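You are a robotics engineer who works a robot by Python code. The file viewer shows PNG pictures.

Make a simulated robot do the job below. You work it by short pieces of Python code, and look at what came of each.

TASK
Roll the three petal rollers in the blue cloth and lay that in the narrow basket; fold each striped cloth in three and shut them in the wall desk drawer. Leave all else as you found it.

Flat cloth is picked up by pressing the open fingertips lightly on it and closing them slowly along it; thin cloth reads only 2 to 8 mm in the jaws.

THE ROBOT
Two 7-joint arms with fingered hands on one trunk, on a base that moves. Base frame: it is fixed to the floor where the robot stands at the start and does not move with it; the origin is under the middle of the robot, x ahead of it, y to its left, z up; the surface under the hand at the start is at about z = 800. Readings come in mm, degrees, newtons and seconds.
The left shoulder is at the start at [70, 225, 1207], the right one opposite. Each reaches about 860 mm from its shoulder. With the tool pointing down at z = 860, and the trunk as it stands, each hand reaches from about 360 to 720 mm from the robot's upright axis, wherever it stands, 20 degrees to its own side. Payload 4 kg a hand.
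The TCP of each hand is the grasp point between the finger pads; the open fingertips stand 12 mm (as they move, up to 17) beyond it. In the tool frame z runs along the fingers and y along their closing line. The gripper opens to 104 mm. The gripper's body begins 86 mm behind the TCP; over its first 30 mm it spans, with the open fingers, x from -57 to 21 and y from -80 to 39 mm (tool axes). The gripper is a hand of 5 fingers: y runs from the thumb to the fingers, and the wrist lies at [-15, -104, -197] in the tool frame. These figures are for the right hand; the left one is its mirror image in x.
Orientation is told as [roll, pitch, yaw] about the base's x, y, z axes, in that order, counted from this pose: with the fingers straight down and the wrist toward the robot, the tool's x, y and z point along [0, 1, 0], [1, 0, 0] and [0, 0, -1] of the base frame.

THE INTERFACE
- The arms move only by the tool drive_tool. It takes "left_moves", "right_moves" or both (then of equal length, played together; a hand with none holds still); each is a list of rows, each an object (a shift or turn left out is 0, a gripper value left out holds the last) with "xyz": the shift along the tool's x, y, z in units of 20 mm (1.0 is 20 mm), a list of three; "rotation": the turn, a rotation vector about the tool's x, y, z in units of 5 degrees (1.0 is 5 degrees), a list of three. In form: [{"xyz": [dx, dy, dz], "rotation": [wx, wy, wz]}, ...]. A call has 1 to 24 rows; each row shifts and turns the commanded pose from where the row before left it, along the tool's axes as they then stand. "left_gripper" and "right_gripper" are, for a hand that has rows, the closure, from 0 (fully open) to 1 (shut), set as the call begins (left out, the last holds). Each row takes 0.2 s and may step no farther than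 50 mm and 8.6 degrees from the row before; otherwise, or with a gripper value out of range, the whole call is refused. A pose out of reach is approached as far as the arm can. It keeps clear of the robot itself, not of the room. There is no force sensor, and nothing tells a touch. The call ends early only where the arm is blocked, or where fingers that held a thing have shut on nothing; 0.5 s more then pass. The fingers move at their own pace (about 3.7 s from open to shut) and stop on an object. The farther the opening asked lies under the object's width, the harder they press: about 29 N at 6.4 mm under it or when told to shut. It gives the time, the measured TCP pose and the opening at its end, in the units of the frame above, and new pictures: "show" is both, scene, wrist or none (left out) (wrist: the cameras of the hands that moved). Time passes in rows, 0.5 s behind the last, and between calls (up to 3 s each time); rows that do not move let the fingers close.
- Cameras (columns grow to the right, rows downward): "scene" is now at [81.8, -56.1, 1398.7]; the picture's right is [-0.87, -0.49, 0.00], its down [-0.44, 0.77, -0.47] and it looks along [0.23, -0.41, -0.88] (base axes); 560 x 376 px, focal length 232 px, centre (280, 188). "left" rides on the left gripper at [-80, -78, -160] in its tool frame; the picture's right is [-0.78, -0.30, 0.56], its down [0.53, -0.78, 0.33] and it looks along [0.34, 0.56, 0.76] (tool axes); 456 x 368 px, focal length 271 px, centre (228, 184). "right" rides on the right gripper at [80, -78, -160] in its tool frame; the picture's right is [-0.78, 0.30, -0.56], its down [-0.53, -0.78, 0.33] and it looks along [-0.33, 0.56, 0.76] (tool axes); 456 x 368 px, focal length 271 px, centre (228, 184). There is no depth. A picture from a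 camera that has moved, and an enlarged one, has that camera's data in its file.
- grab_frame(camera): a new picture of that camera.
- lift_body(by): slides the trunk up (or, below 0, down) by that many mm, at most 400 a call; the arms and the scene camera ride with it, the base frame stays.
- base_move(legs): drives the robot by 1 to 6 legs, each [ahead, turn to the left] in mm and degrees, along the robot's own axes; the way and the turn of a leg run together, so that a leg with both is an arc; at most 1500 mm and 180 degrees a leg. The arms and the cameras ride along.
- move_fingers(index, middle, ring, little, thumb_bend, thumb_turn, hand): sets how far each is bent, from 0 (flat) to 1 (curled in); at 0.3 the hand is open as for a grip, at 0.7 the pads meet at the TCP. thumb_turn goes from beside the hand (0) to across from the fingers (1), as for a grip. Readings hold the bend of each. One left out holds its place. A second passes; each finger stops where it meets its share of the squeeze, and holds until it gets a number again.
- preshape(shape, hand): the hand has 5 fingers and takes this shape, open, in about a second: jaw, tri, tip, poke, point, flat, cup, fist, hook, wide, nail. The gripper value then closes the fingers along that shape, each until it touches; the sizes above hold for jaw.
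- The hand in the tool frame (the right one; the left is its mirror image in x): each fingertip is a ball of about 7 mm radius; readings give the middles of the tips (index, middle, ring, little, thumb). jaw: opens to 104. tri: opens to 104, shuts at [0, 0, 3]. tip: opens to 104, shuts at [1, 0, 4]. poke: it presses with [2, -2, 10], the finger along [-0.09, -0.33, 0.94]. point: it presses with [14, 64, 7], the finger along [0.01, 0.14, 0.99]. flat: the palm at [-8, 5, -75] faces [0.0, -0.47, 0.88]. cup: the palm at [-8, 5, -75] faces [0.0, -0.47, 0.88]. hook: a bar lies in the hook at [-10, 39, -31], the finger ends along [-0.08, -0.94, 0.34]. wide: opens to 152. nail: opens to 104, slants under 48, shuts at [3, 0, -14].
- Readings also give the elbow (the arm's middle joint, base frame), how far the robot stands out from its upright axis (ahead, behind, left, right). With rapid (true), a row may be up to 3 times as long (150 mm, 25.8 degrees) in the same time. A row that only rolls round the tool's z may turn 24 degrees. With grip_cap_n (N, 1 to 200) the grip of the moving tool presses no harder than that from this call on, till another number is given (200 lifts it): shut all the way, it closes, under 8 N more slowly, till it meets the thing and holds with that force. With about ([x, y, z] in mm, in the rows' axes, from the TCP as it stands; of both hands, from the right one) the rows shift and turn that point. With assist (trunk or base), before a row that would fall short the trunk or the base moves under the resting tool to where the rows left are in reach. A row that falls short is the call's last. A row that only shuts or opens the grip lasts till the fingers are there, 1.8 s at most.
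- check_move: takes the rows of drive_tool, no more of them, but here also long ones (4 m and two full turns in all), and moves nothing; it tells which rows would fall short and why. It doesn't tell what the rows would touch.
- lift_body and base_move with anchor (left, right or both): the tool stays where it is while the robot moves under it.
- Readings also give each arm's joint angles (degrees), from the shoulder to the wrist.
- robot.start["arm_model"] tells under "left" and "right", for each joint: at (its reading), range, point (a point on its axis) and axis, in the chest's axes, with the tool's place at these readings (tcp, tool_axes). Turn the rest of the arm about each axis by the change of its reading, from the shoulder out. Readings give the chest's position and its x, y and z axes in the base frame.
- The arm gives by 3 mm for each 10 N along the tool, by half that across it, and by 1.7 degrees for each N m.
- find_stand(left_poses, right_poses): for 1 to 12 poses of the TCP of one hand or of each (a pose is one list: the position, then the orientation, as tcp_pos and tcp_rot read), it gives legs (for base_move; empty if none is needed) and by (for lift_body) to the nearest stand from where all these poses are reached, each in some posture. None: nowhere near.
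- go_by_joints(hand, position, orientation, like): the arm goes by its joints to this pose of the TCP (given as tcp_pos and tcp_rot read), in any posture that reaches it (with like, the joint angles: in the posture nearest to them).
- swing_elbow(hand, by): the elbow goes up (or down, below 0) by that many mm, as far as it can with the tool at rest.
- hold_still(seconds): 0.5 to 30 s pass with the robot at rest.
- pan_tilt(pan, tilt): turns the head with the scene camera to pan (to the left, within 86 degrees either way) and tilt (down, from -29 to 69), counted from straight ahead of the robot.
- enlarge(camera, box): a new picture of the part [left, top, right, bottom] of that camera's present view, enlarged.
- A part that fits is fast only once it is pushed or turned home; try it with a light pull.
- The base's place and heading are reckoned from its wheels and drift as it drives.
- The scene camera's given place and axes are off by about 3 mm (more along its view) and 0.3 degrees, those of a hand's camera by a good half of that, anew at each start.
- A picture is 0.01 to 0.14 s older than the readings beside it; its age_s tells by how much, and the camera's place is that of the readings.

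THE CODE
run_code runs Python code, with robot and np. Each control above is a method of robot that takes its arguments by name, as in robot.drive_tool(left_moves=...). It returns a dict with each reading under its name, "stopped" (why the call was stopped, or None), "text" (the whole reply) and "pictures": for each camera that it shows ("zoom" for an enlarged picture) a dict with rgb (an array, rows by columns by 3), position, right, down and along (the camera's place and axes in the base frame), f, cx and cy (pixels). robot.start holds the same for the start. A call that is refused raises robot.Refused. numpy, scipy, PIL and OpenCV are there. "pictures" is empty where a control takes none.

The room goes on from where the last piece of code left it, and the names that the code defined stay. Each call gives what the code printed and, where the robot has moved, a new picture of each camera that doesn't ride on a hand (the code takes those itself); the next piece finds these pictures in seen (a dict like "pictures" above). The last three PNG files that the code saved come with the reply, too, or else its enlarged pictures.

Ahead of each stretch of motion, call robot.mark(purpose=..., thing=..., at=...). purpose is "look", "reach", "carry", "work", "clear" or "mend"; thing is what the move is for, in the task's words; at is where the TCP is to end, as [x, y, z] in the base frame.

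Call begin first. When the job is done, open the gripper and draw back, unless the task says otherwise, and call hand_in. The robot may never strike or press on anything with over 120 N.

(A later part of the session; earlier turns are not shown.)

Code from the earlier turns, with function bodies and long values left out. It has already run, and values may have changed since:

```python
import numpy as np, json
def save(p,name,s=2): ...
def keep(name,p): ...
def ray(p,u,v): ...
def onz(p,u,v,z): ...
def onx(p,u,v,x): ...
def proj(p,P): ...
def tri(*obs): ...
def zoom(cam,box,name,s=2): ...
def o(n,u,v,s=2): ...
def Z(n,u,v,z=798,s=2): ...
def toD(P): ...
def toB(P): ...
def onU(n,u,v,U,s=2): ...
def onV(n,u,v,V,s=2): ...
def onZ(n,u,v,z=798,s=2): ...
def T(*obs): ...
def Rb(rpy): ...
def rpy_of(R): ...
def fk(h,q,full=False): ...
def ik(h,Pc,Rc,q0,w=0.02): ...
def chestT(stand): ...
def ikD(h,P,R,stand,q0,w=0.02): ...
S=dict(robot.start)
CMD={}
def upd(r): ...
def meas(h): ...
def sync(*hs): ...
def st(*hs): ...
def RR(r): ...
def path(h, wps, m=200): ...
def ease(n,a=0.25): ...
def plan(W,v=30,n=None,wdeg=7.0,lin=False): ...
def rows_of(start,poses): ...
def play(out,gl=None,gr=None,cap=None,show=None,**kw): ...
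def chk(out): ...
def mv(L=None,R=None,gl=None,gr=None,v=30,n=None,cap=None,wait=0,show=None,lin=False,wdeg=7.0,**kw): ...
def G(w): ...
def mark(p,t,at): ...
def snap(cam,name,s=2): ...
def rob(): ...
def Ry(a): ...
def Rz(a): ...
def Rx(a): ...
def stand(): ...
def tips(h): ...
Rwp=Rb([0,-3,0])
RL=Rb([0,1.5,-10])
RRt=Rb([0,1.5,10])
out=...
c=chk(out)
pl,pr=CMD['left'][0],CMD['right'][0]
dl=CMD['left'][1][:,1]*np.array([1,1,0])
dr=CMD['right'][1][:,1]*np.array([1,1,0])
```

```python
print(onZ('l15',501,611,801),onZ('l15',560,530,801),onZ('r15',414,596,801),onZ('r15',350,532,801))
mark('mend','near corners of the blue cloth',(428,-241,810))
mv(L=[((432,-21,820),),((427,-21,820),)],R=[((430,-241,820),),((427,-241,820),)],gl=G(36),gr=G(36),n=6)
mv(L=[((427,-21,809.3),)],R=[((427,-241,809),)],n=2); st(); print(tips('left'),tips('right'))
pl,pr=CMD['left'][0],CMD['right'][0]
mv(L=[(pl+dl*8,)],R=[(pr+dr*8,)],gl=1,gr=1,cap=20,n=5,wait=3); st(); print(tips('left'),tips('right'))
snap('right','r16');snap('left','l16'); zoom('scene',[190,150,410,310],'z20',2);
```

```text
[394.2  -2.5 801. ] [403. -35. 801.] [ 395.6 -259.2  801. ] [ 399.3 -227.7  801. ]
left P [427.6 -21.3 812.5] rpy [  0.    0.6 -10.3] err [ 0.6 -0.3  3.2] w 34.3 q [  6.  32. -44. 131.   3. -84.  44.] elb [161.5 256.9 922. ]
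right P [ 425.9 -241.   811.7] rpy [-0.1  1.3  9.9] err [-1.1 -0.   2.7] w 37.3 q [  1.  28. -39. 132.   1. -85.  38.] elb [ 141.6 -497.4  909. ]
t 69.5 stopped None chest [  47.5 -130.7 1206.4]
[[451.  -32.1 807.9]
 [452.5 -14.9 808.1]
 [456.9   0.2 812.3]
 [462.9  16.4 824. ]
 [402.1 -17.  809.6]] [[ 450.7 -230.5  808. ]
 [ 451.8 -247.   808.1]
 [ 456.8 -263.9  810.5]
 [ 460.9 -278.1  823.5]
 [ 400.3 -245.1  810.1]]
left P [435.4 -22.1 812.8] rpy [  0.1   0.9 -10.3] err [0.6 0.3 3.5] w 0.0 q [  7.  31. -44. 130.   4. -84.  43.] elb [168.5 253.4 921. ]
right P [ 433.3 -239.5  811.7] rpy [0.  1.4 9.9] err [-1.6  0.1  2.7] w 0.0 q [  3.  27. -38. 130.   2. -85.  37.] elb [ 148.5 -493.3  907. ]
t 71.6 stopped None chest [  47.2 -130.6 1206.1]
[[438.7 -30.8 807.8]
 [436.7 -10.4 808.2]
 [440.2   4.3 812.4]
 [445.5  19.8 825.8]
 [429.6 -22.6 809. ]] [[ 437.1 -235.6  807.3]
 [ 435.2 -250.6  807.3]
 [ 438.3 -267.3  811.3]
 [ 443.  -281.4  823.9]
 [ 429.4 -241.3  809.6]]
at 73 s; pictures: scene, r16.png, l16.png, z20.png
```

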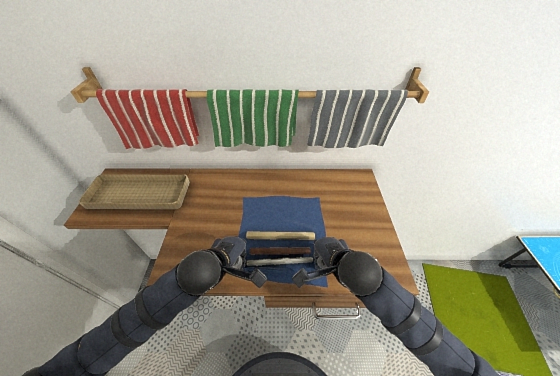

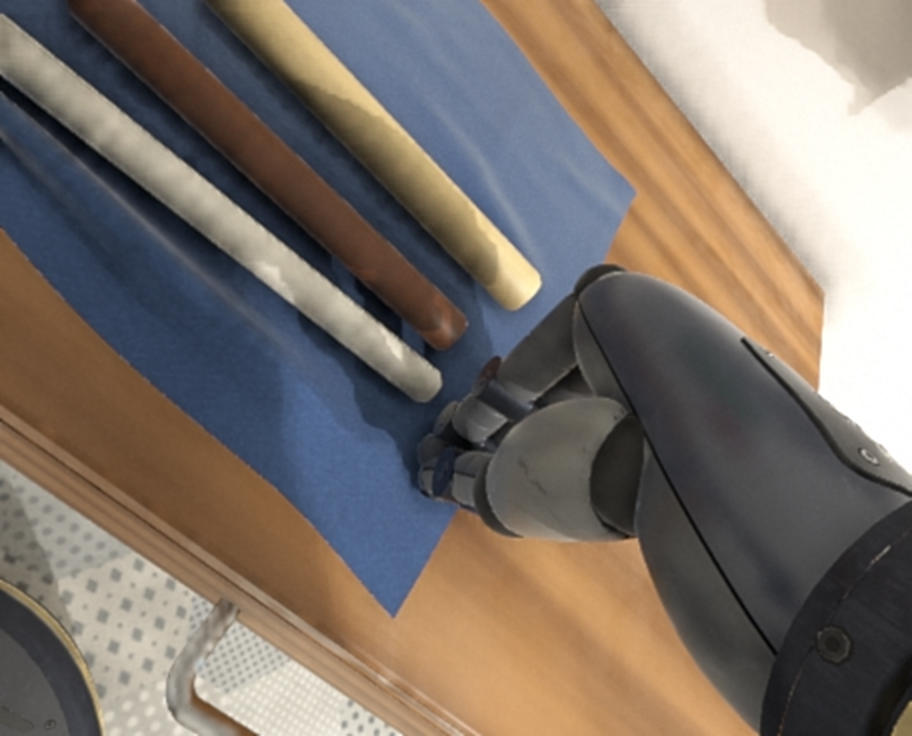

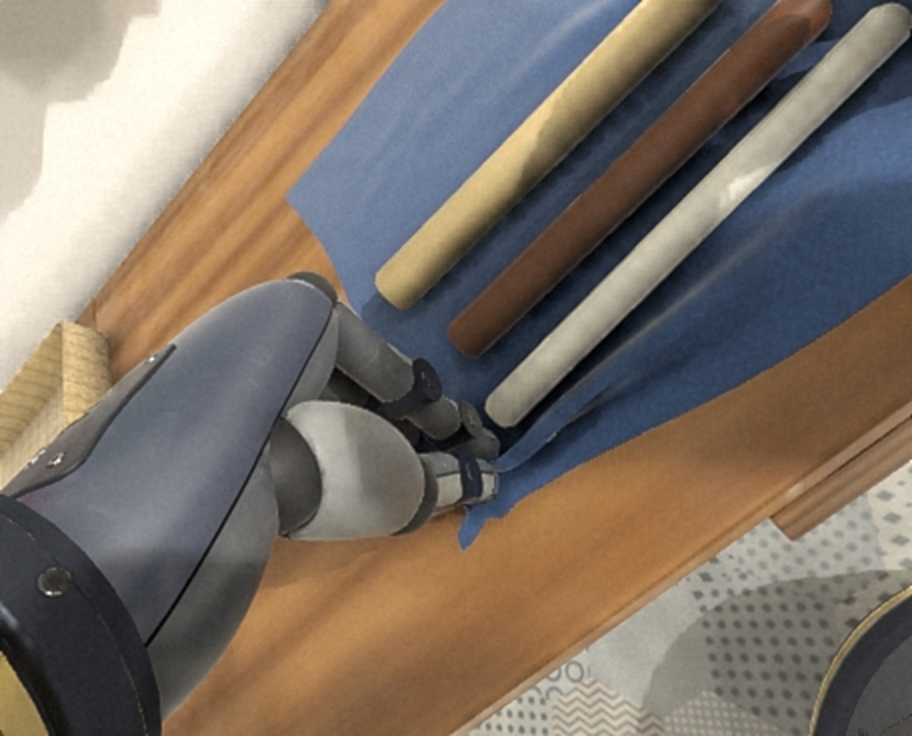

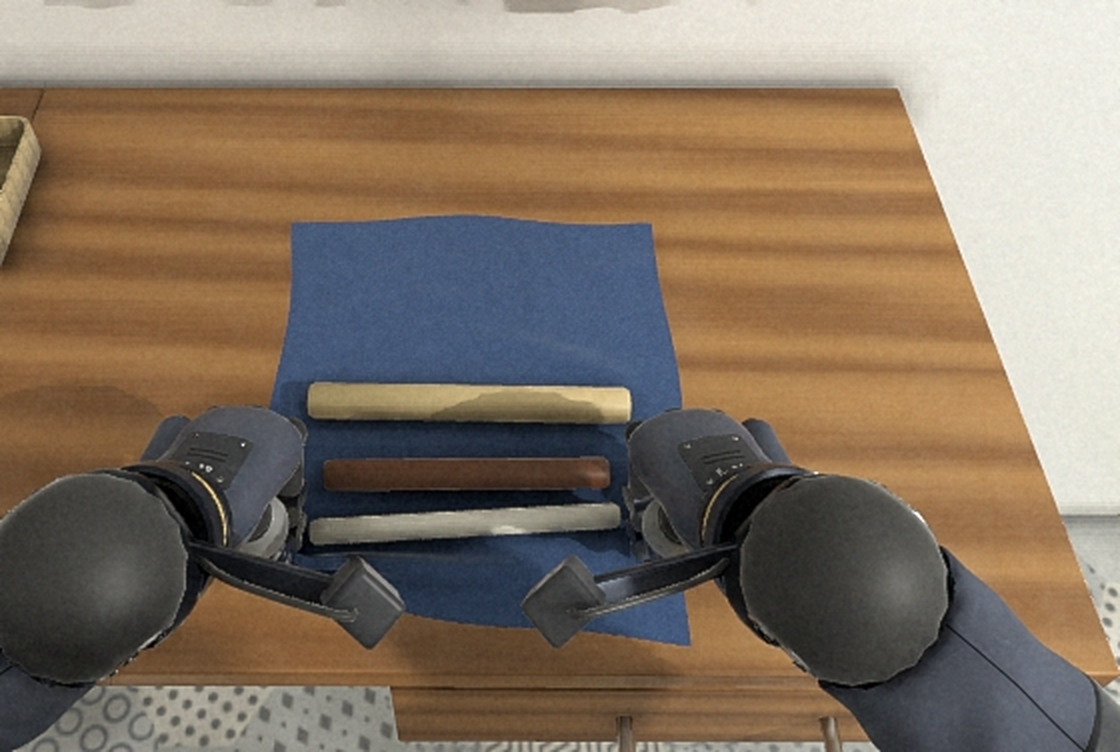

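```python
print(onZ('r16',394,617,801),onZ('r16',340,555,801))
RRt=Rb([0,-1.5,10])
mark('mend','near right corner of the blue cloth',(420,-241,810))
mv(R=[((430,-240,820),),((418,-241,820),RRt)],gr=G(36),n=6)
mv(R=[((418,-241,809),)],n=2); st('right'); print(tips('right'))
pr=CMD['right'][0]
mv(R=[(pr+dr*15,)],gr=1,cap=20,n=6,wait=2); st('right'); print(tips('right'))
snap('right','r17'); zoom('scene',[190,150,410,310],'z21',2);
```

```text
[ 386.9 -254.8  801. ] [ 392.1 -228.   801. ]
right P [ 417.5 -241.2  812.4] rpy [-0.1 -1.4  9.9] err [-0.5 -0.2  3.4] w 35.1 q [ -2.  29. -39. 134.  -3. -82.  39.] elb [ 126.5 -503.   911. ]
t 75.7 stopped None chest [  47.2 -130.6 1206.3]
[[ 440.7 -230.5  808.9]
 [ 443.7 -247.7  808.9]
 [ 448.3 -264.9  812.8]
 [ 452.  -278.3  825.6]
 [ 392.3 -245.   809.4]]
right P [ 431.9 -238.   812.3] rpy [ 0.  -1.4  9.9] err [-0.8  0.4  3.3] w 0.0 q [  0.  28. -39. 131.  -1. -82.  38.] elb [ 138.  -496.8  908. ]
t 77.7 stopped None chest [  47.2 -130.6 1206.1]
[[ 432.5 -230.9  808.9]
 [ 434.7 -248.6  809.8]
 [ 437.6 -265.3  812.2]
 [ 441.3 -279.3  823.8]
 [ 424.7 -240.1  807.9]]
at 78 s; pictures: scene, r17.png, z21.png
```

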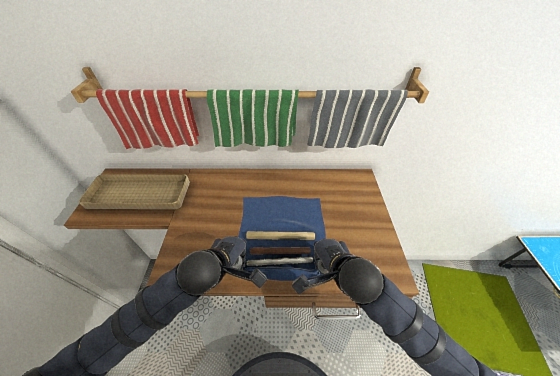

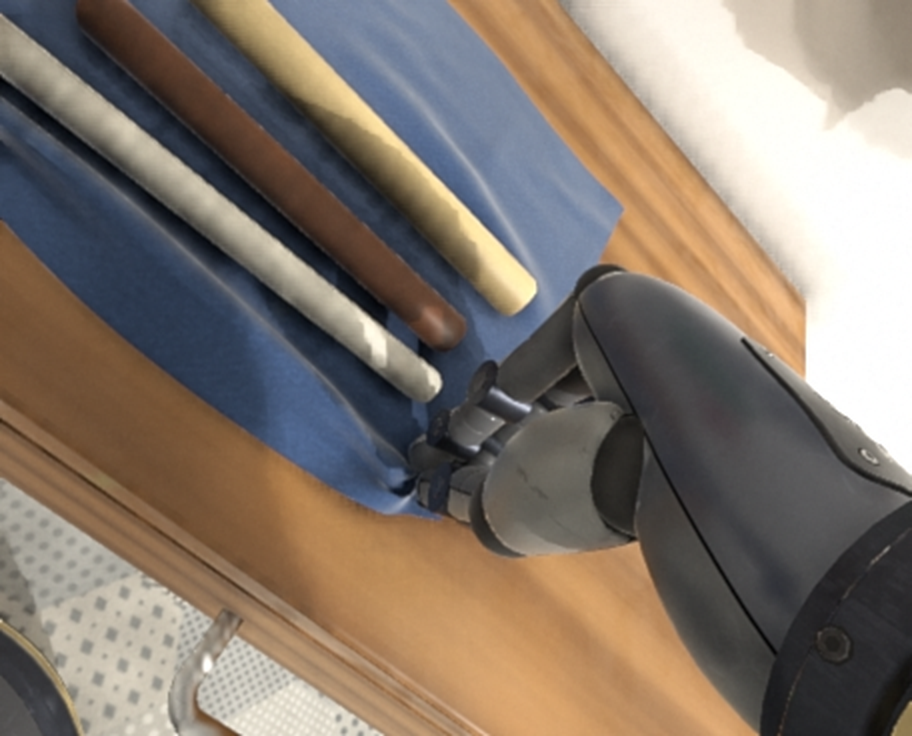

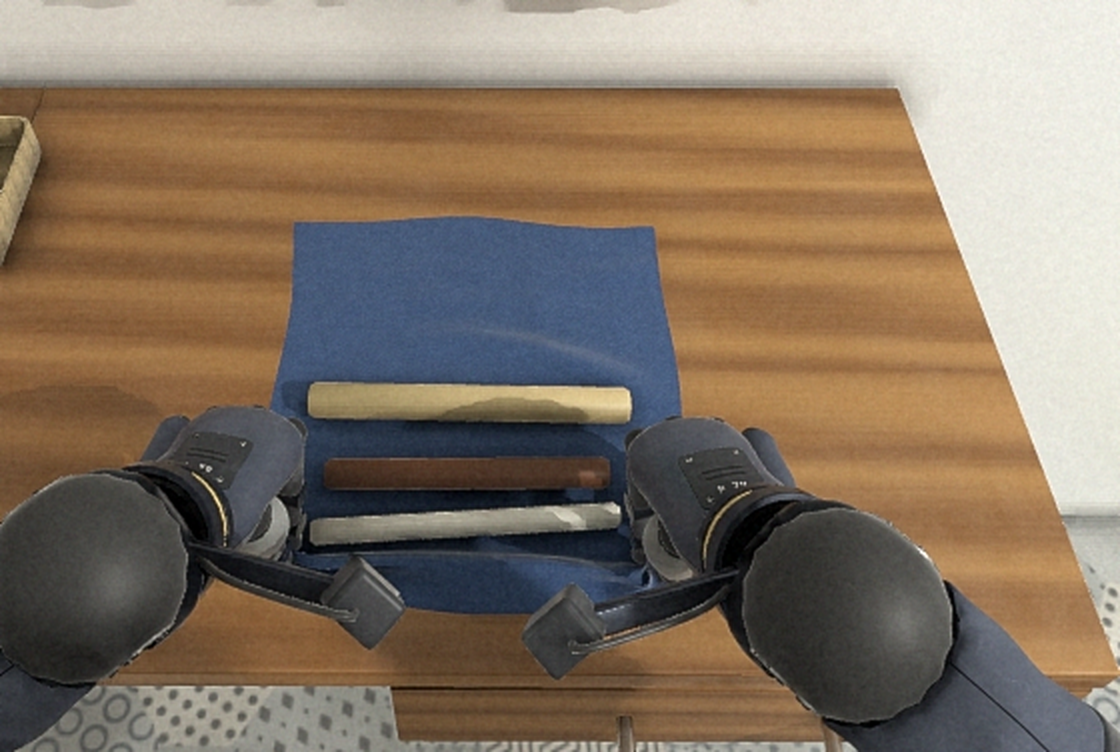

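```python
mark('work','blue cloth: near edge over the rollers',(520,-241,845))
mv(L=[((440,-20,828),Rb([0,1,-10])),((468,-18,848),Rb([0,4,-10])),((512,-18,848),Rb([0,10,-10]))],
   R=[((438,-240,828),Rb([0,0,10])),((467,-242,848),Rb([0,4,10])),((512,-242,848),Rb([0,10,10]))],v=12); st()
snap('right','r18');snap('left','l18'); zoom('scene',[210,170,350,300],'z22',2);
```

```text
left P [512.  -18.6 848.2] rpy [ -0.2   9.7 -10.2] err [ 0.  -0.6  0.2] w 0.0 q [ 24.  24. -38. 117.  20. -95.  35.] elb [255.1 218.7 933. ]
right P [ 511.1 -242.3  848.7] rpy [ 0.3 10.1 10. ] err [-0.9 -0.3  0.7] w 0.0 q [ 21.  20. -33. 117.  17. -98.  31.] elb [ 244.9 -459.1  919. ]
t 81.6 stopped None chest [  48.6 -130.6 1206.7]
at 83 s; pictures: scene, r18.png, l18.png, z22.png
```

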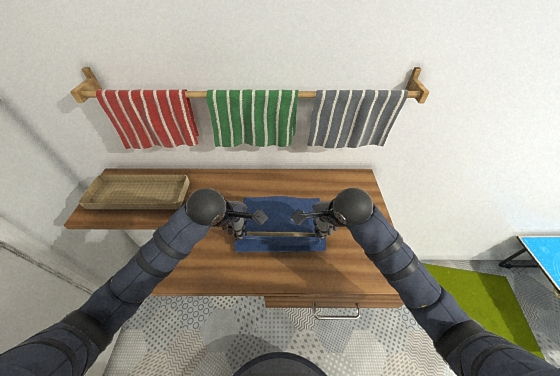

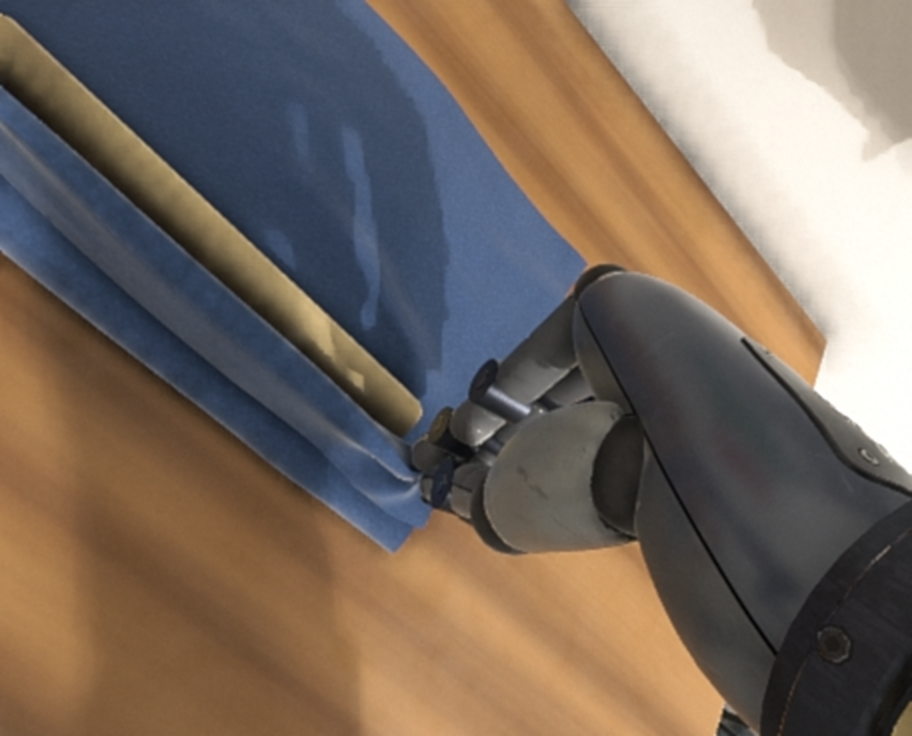

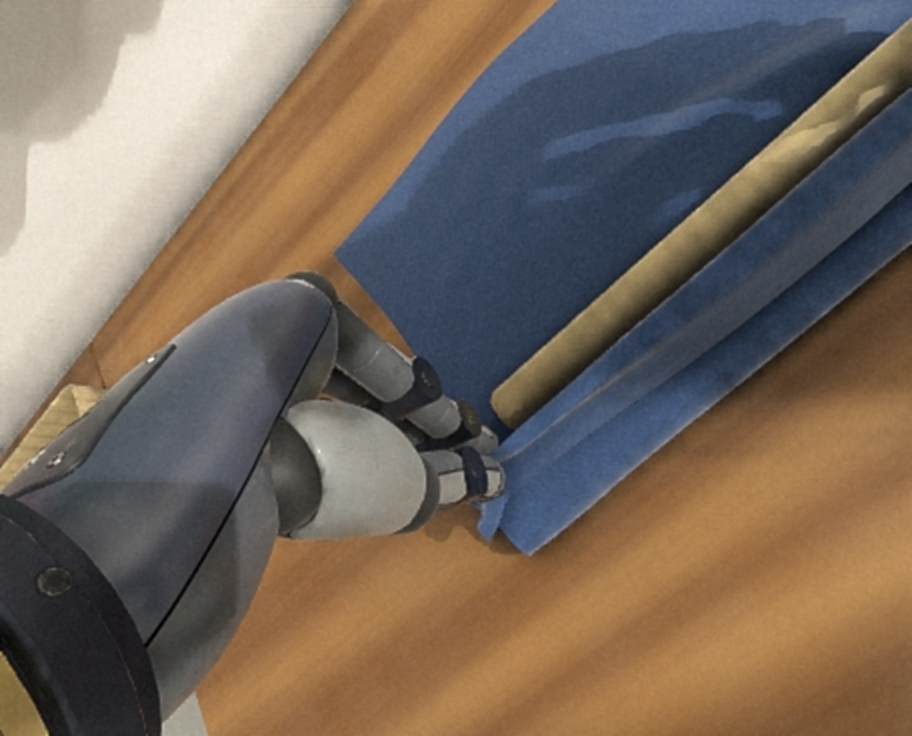

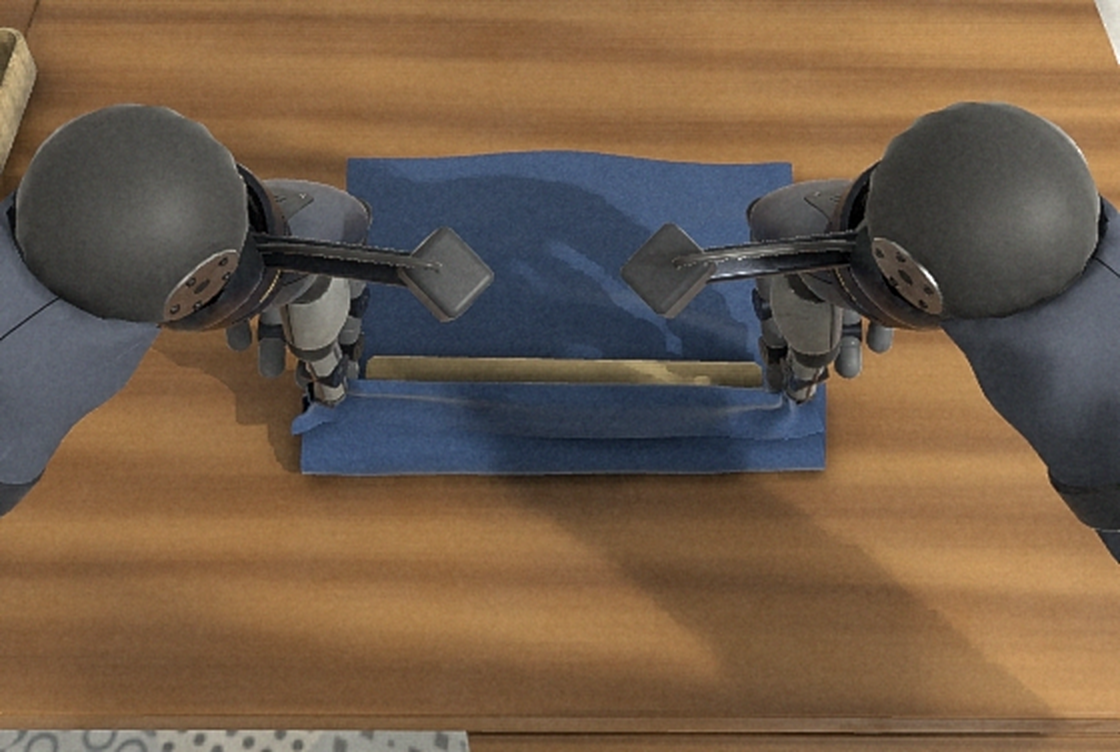

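```python
print('rear',onZ('z22',303,472,810),onZ('z22',825,468,810),T(o('l18',529,555),o('z22',303,472)),T(o('r18',393,552),o('z22',825,468)))
print('yellow far side',onZ('z22',370,357,822),onZ('z22',760,364,822))
print('far edge',onZ('z22',347,158,801),onZ('z22',791,163,801))
```

```text
rear [480.7  -4.1 810. ] [ 483.6 -258.5  810. ] (array([483.5,  -2.9, 804.2]), [0.1, 0.1]) (array([ 484.8, -259.3,  808.3]), [0.7, 0.6])
yellow far side [537.8 -32.4 822. ] [ 534.4 -230.3  822. ]
far edge [686.4  -2.  801. ] [ 683.4 -265.4  801. ]
at 83 s; pictures: none, as the robot has not moved
```

```python
mark('work','blue cloth: near edge over the rollers',(588,-242,822))
mv(L=[((545,-17,846),Rb([0,14,-10])),((574,-17,839),Rb([0,18,-10])),((586,-17,824),Rb([0,20,-10]))],
   R=[((545,-243,846),Rb([0,14,10])),((574,-243,839),Rb([0,18,10])),((586,-243,824),Rb([0,20,10]))],v=11); st()
snap('right','r19');snap('left','l19'); zoom('scene',[215,170,345,270],'z23',2);
```

```text
left P [585.4 -17.7 824.5] rpy [ -0.1  19.5 -10.3] err [-0.6 -0.7  0.5] w 0.0 q [ 36.  17. -38.  91.  27. -94.  27.] elb [316.1 180.1 956. ]
right P [ 584.7 -243.2  825.5] rpy [ 0.1 20.  10.1] err [-1.3 -0.2  1.5] w 0.0 q [ 33.  14. -33.  92.  23. -96.  23.] elb [ 310.5 -424.4  946. ]
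t 85.1 stopped None chest [  48.5 -130.8 1206.7]
at 86 s; pictures: scene, r19.png, l19.png, z23.png
```

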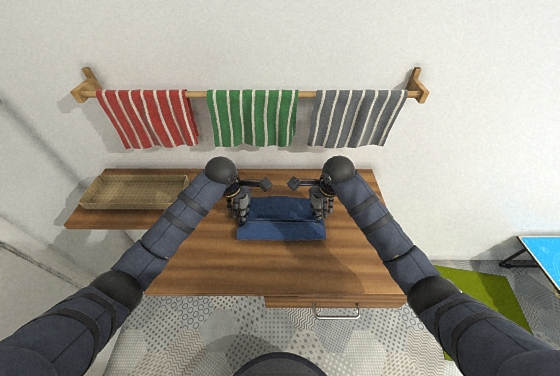

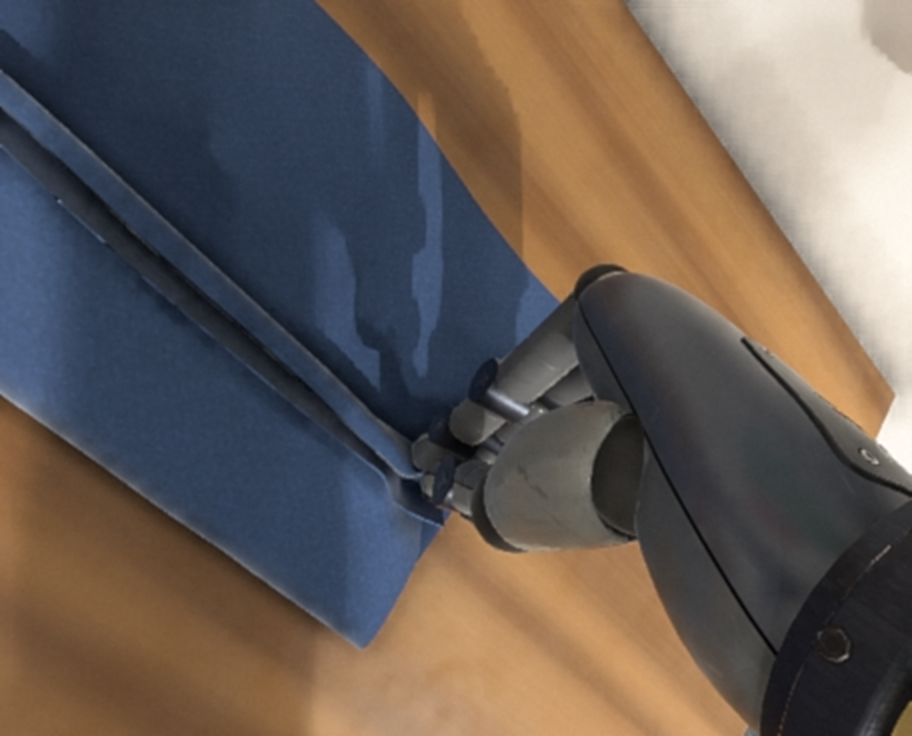

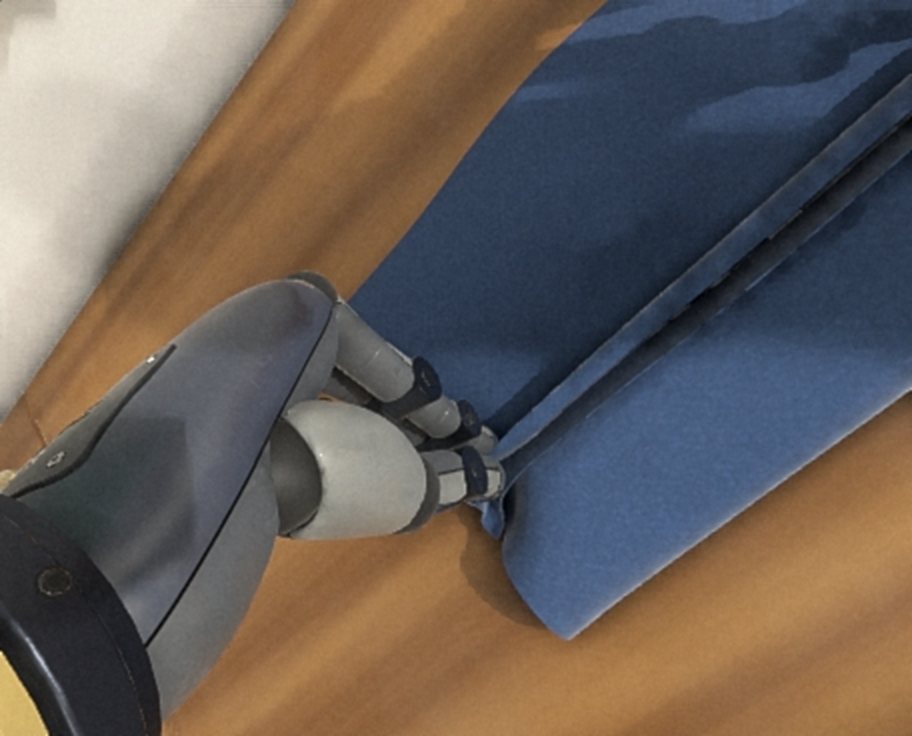

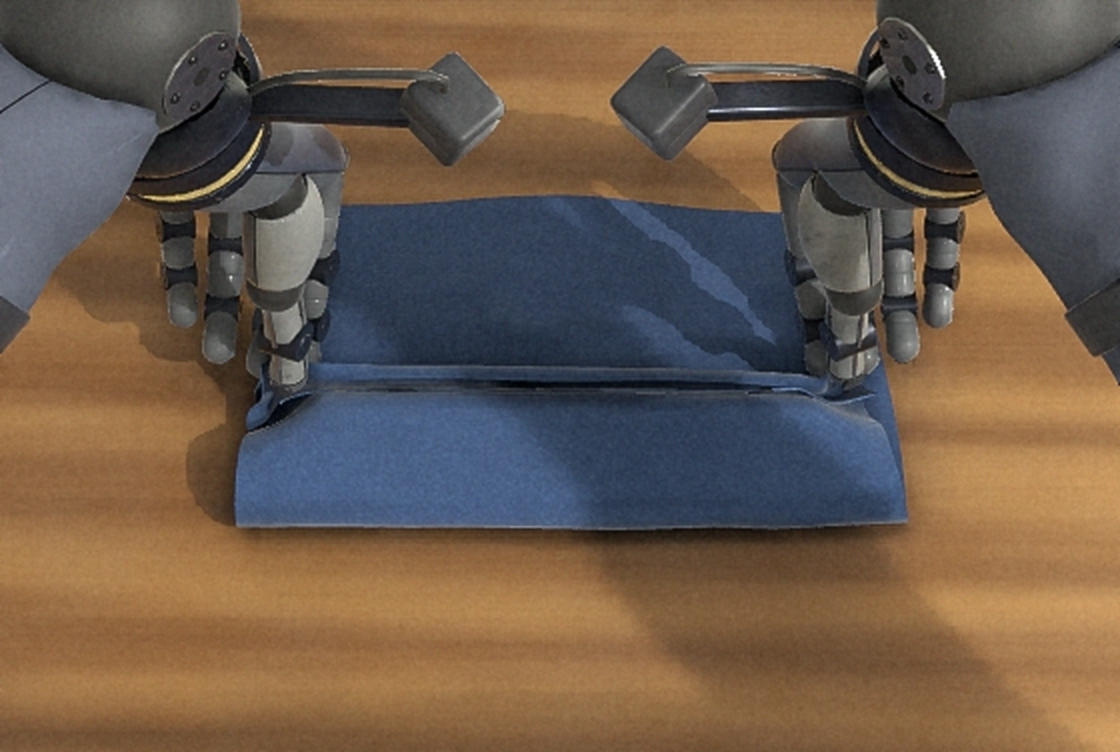

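```python
print('rear',T(o('l19',569,640),o('z23',237,526)),T(o('r19',365,648),o('z23',907,521)))
for z in (815,825): print(z,'pack far silhouette',onZ('z23',560,392,z),'ridge',onZ('z23',560,380,z),onZ('z23',560,366,z))
print('far edge',onZ('z23',345,206,801),onZ('z23',560,195,801),onZ('z23',775,212,801))
zoom('left',[230,60,456,300],'z24',2);zoom('right',[0,40,240,290],'z25',2);zoom('scene',[250,205,310,245],'z26',2);
```

```text
rear (array([520.3,  -2.2, 805.3]), [0.6, 0.6]) (array([ 521.1, -265.6,  810.2]), [2.1, 1.9])
815 pack far silhouette [ 576.3 -129.   815. ] ridge [ 582.2 -129.   815. ] [ 589.1 -128.9  815. ]
825 pack far silhouette [ 569.7 -129.   825. ] ridge [ 575.4 -129.   825. ] [ 582.2 -129.   825. ]
far edge [686.2 -30.4 801. ] [ 693.  -128.6  801. ] [ 683.3 -226.6  801. ]
at 90 s; pictures: z24.png, z25.png, z26.png
```

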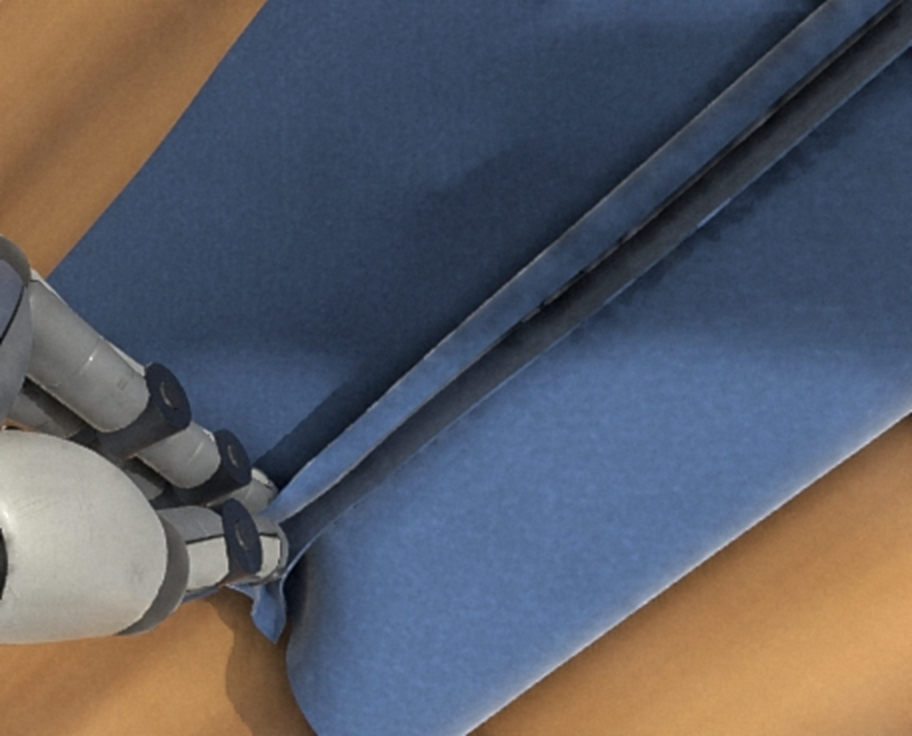

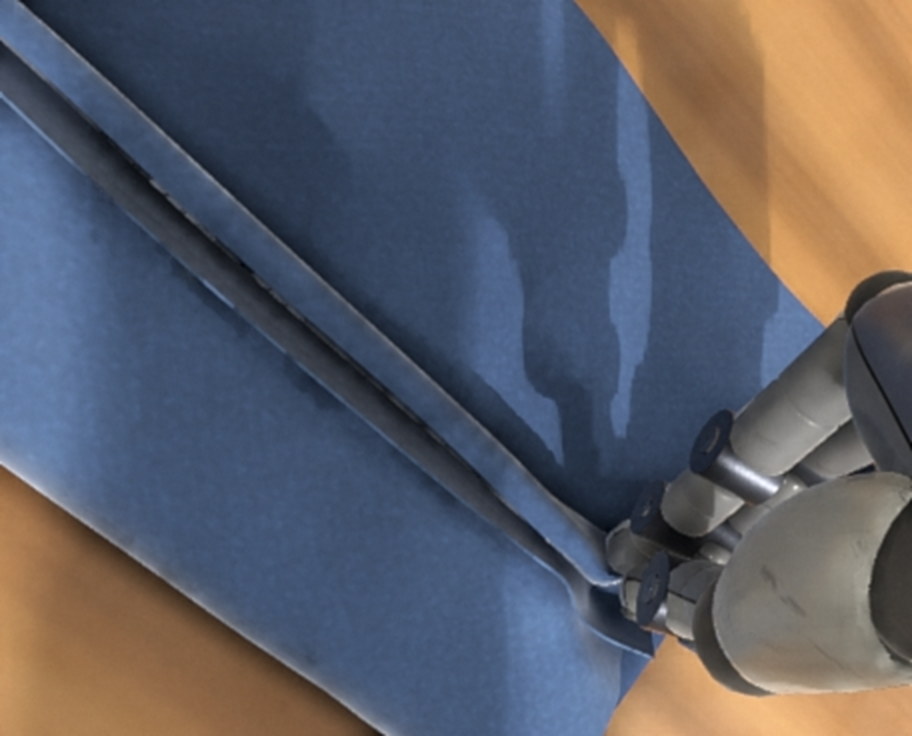

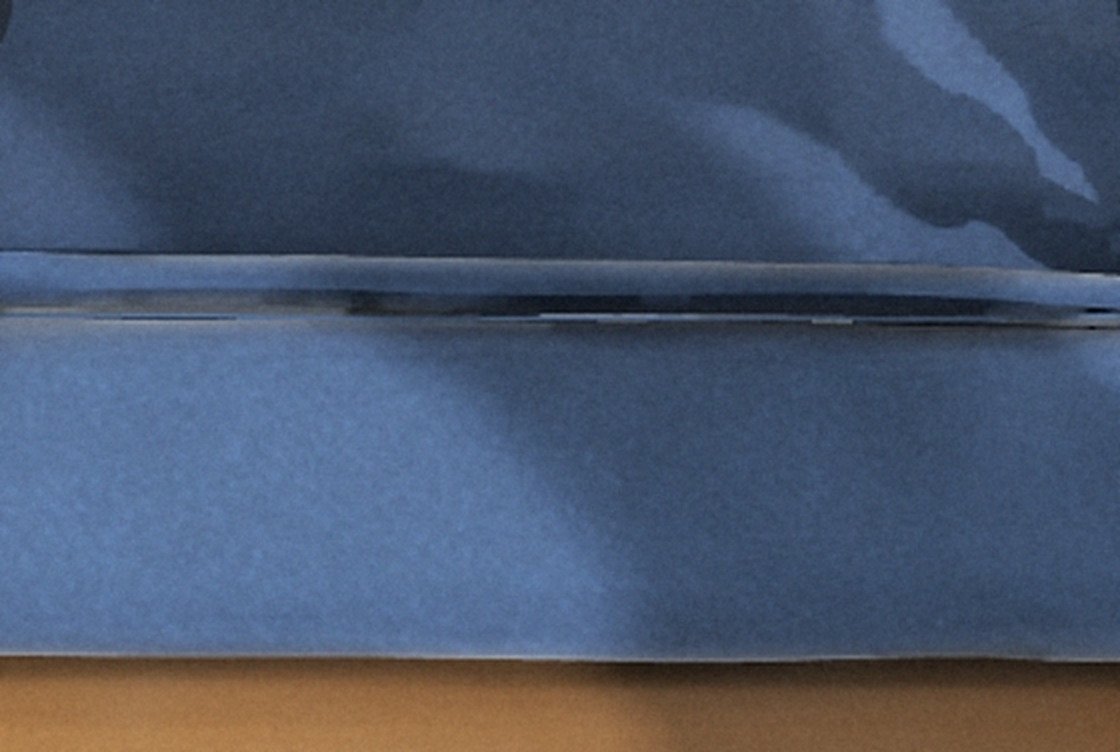

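```python
mark('work','blue cloth: tuck the edge',(587,-243,817))
mv(L=[((587,-17,817),)],R=[((587.5,-243,816.5),)],n=2)
mark('clear','blue cloth',(585,-250,860))
mv(L=[((590,-16,821),)],R=[((590.5,-244,821),)],gl=G(18),gr=G(18),n=4); st()
snap('right','r20');snap('left','l20');
mv(L=[((596,-12,850),),((580,50,872),Rb([0,8,-10]))],R=[((596,-248,850),),((575,-262,872),Rb([0,5,10]))],v=22); st()
snap('right','r21');snap('left','l21'); zoom('scene',[215,170,345,270],'z27',2);
```

```text
left P [590.2 -16.1 821.7] rpy [ -0.1  19.9 -10.2] err [ 0.2 -0.1  0.7] w 19.2 q [ 36.  17. -37.  90.  27. -94.  26.] elb [319.1 178.2 958. ]
right P [ 589.2 -245.   821.2] rpy [ 0. 20. 10.] err [-1.3 -1.   0.2] w 18.1 q [ 34.  14. -33.  90.  23. -96.  23.] elb [ 312.3 -423.6  947. ]
t 92.1 stopped None chest [  48.6 -130.7 1206.7]
left P [580.4  49.4 872.8] rpy [  0.1   7.7 -10.2] err [ 0.4 -0.6  0.8] w 19.2 q [ 30.  29. -30. 108.  29. -90.  26.] elb [277.4 247.2 960. ]
right P [ 573.6 -262.1  873.2] rpy [-0.   4.8 10. ] err [-1.4 -0.1  1.2] w 18.1 q [ 26.  21. -30. 111.  19. -92.  26.] elb [ 273.4 -461.7  934. ]
t 95.0 stopped None chest [  48.7 -130.8 1206.5]
at 95 s; pictures: scene, r21.png, l21.png, z27.png
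```

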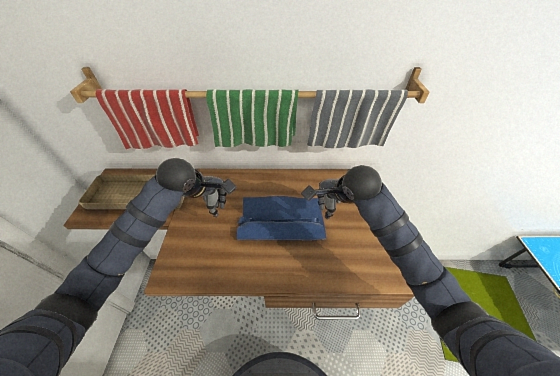

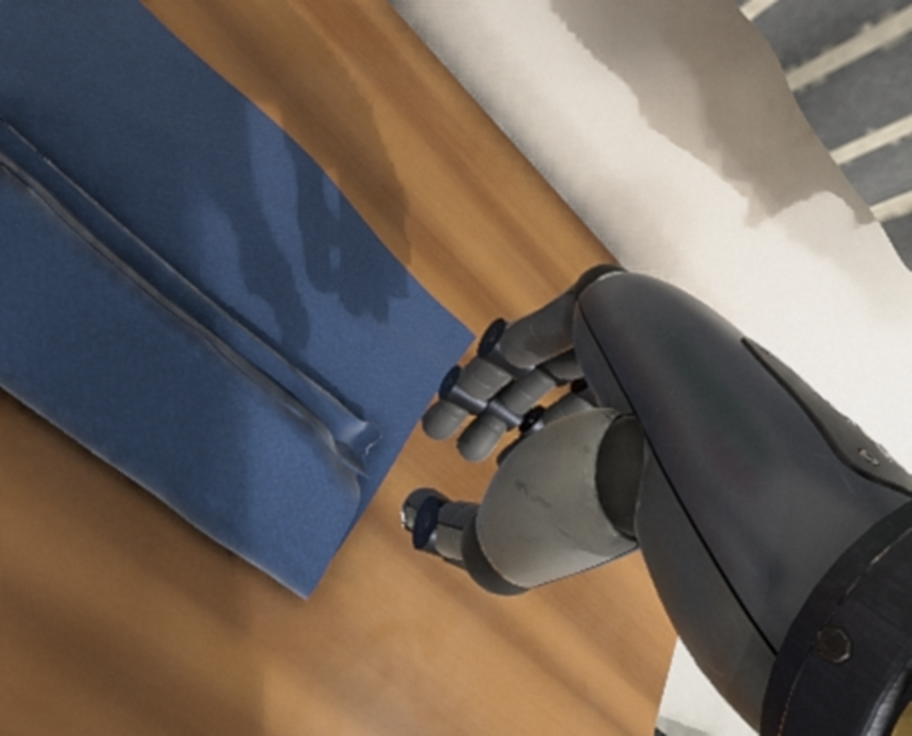

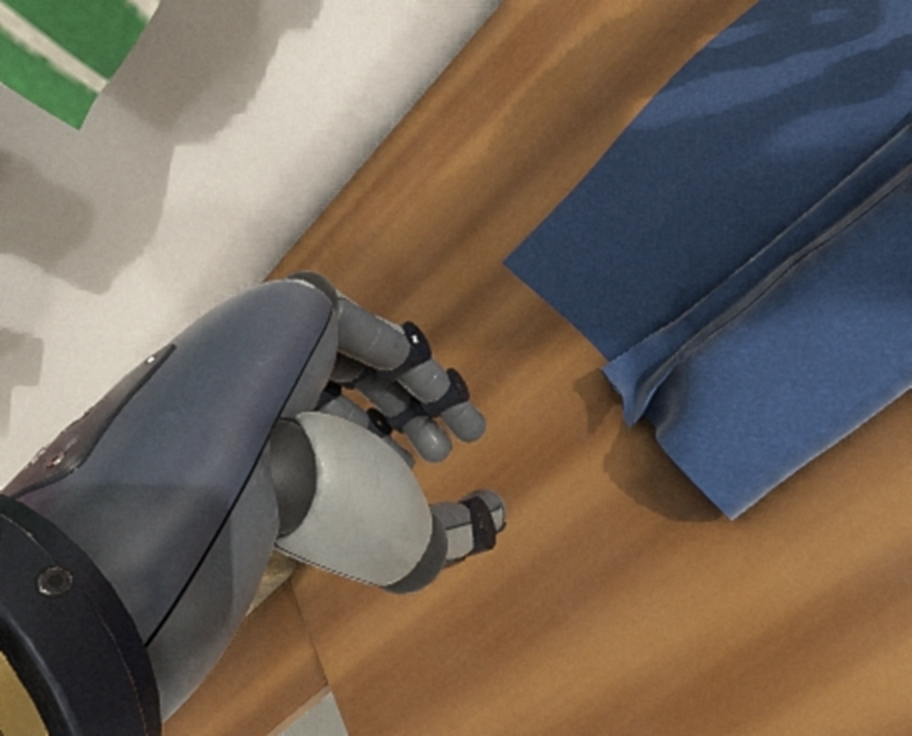

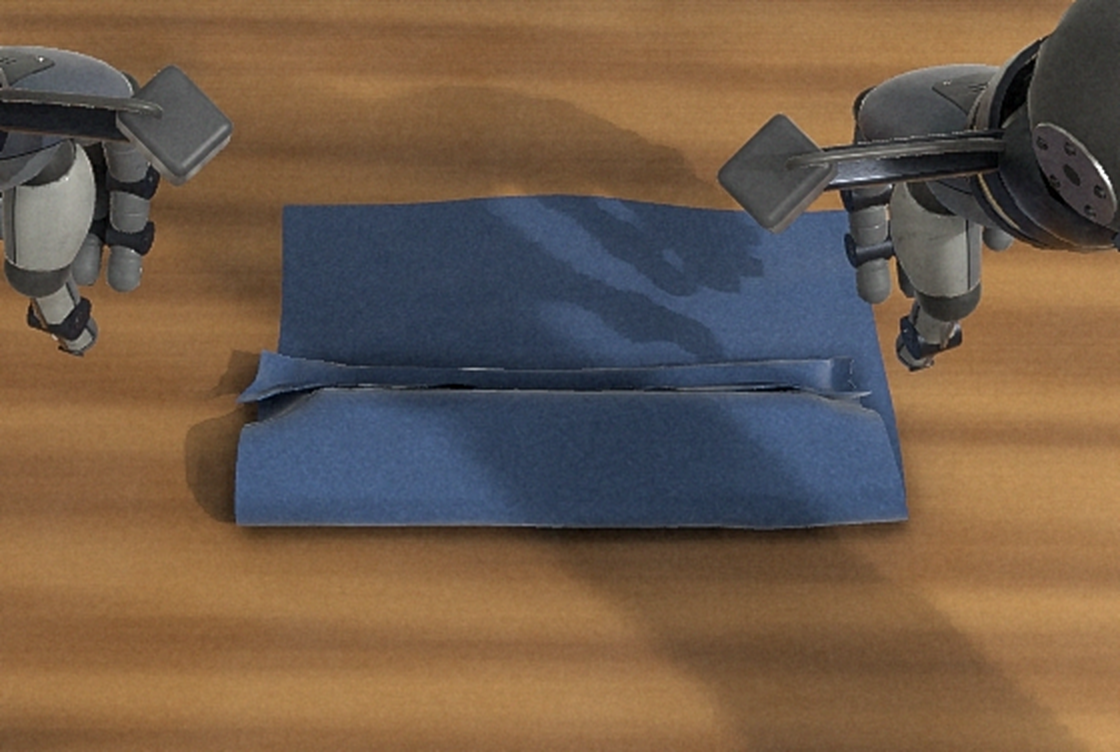

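```python
mark('reach','blue cloth roll',(500,-131,800))
upd(robot.preshape(shape='flat',hand='right')); st('right'); print(S['right_fingertips'],S['right_bend'])
n_=np.array([0,-0.47,0.88]);a_=np.array([0,0.88,0.47])
for t in S['right_fingertips']: d=np.array(t)-[-8,5,-75]; print(t[0],round(d@a_,1),round(d@n_,1))
snap('right','r22');snap('left','l22'); zoom('scene',[260,120,420,240],'z28',2);
```

```text
right P [ 573.9 -262.3  872.9] rpy [-0.   4.8 10. ] err [-1.1 -0.3  0.9] w 96.1 q [ 26.  21. -30. 111.  19. -92.  26.] elb [ 273.4 -461.7  934. ]
t 95.9 stopped None chest [  48.5 -130.6 1206.5]
[[11.1, 93.0, -20.4], [-10.7, 102.9, -14.7], [-33.4, 94.0, -20.8], [-55.2, 68.8, -30.4], [45.2, 53.3, -45.8]] [0.03, 0.03, 0.03, 0.11, 0.34, 0.12]
11.1 103.1 6.7
-10.7 114.5 7.1
-33.4 103.8 5.9
-55.2 77.1 9.3
45.2 56.2 3.0
at 96 s; pictures: scene, r22.png, l22.png, z28.png
```

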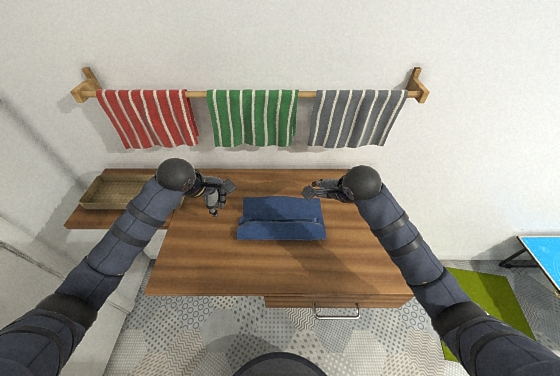

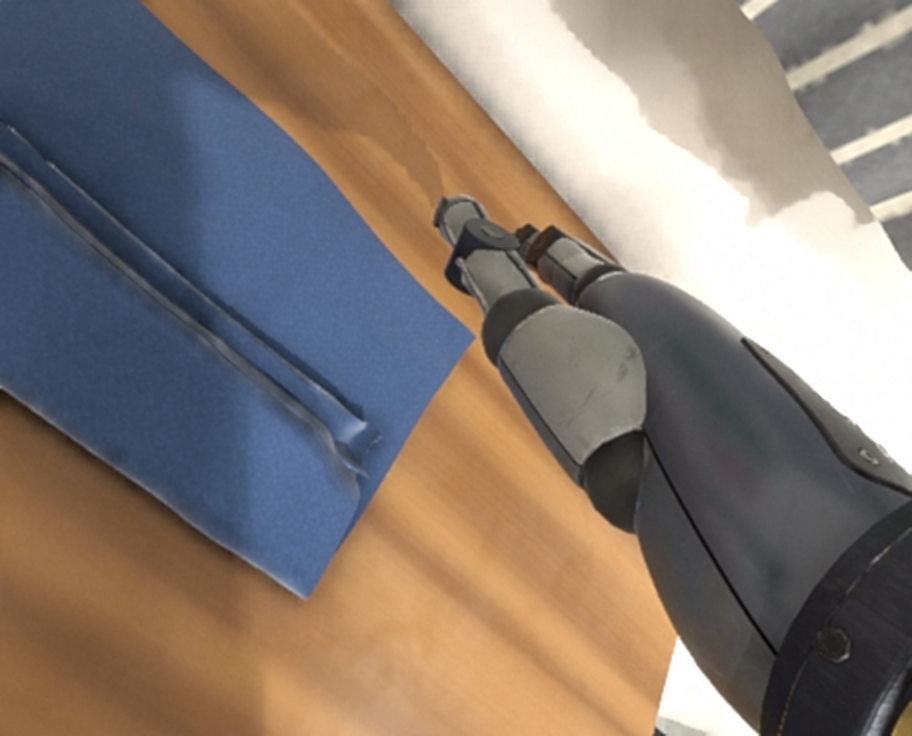

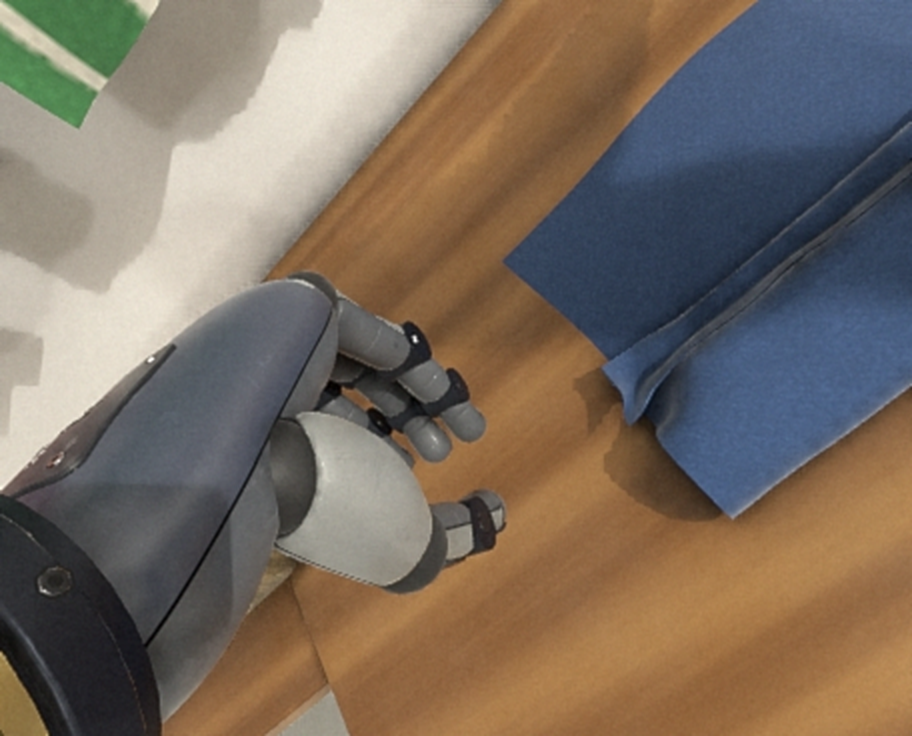

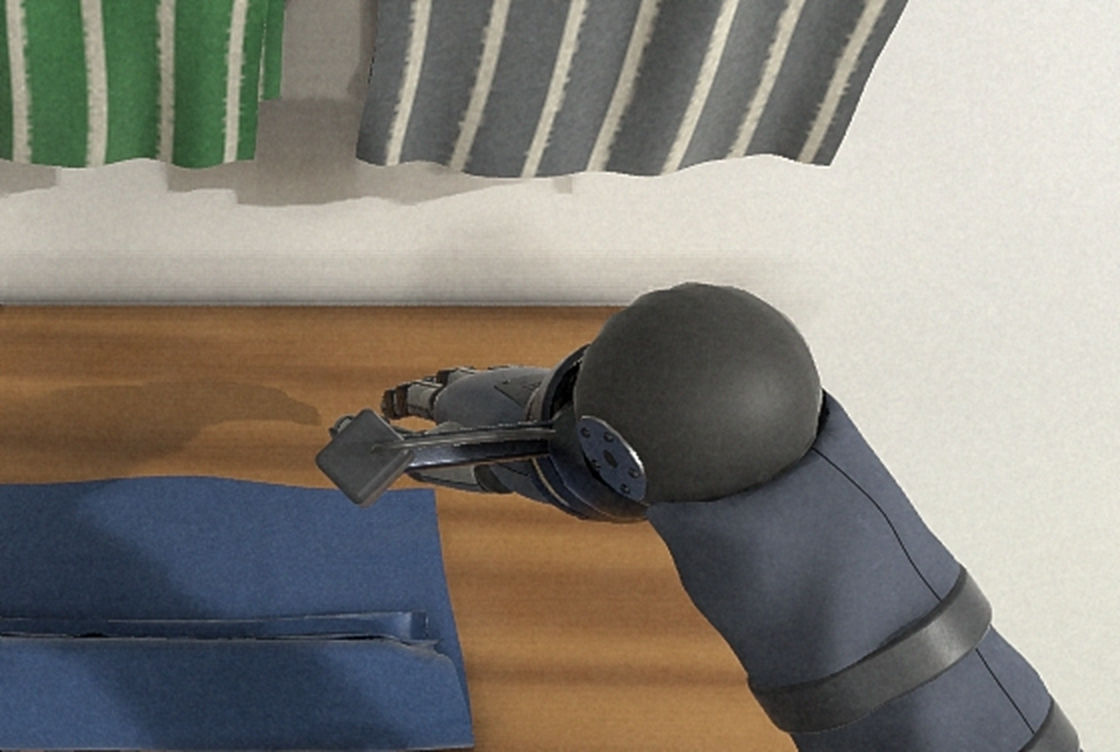

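```python
upd(robot.move_fingers(hand='right',index=0,middle=0,ring=0,little=0,thumb_bend=0.1,thumb_turn=0)); print(S['right_fingertips'],S['right_bend'])
for t in S['right_fingertips']: d=np.array(t)-[-8,5,-75]; print(t[0],round(d@a_,1),round(d@n_,1))
PALM=np.array([-8,5,-75.])
def flatpose(U,V,z,along,norm,R):
    # TCP such that the hand point (x=-11, along, norm) is at U,V,z
    p=PALM+a_*along+n_*norm; p[0]=-11
    return np.array([U,V,z])-R@p
Rf=Rb([0,-28,0])
for U,al,nn in [(566,98,9),(638,30,1),(710,30,1)]:
    P=flatpose(U,-131,826,al,nn,Rf); print(P,*ikD('right',P,Rf,stand(),S['right_joint angles']))
snap('right','r23');
```

```text
[[11.4, 96.4, -25.2], [-11.6, 106.0, -20.4], [-31.1, 97.7, -23.9], [-55.1, 74.5, -36.1], [99.0, 5.1, -65.5]] [0.0, 0.0, 0.0, 0.0, 0.33, 0.03]
11.4 103.8 0.9
-11.6 114.5 0.6
-31.1 105.6 1.4
-55.1 79.4 1.6
99.0 4.6 8.3
[ 499.  -120.   766.6] [  8.2  13.1 -62.8 102.8 -47.6 -68.9  73.9] 0.0 0.0 [ 174.6 -412.3  885.7] [ 314.2 -135.   891.8]
[ 638.9 -120.   758.5] [ 20.9   4.9 -52.   80.4 -39.3 -54.1  70.3] 0.0 0.0 [ 248.5 -367.   902.6] [ 454.  -135.   883.7]
[ 710.9 -120.   758.5] [ 30.2  -0.  -49.   64.  -37.  -46.   71.2] 0.0 0.0 [ 296.4 -339.3  927.9] [ 526.  -135.   883.7]
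at 97 s; pictures: scene, r23.png
```

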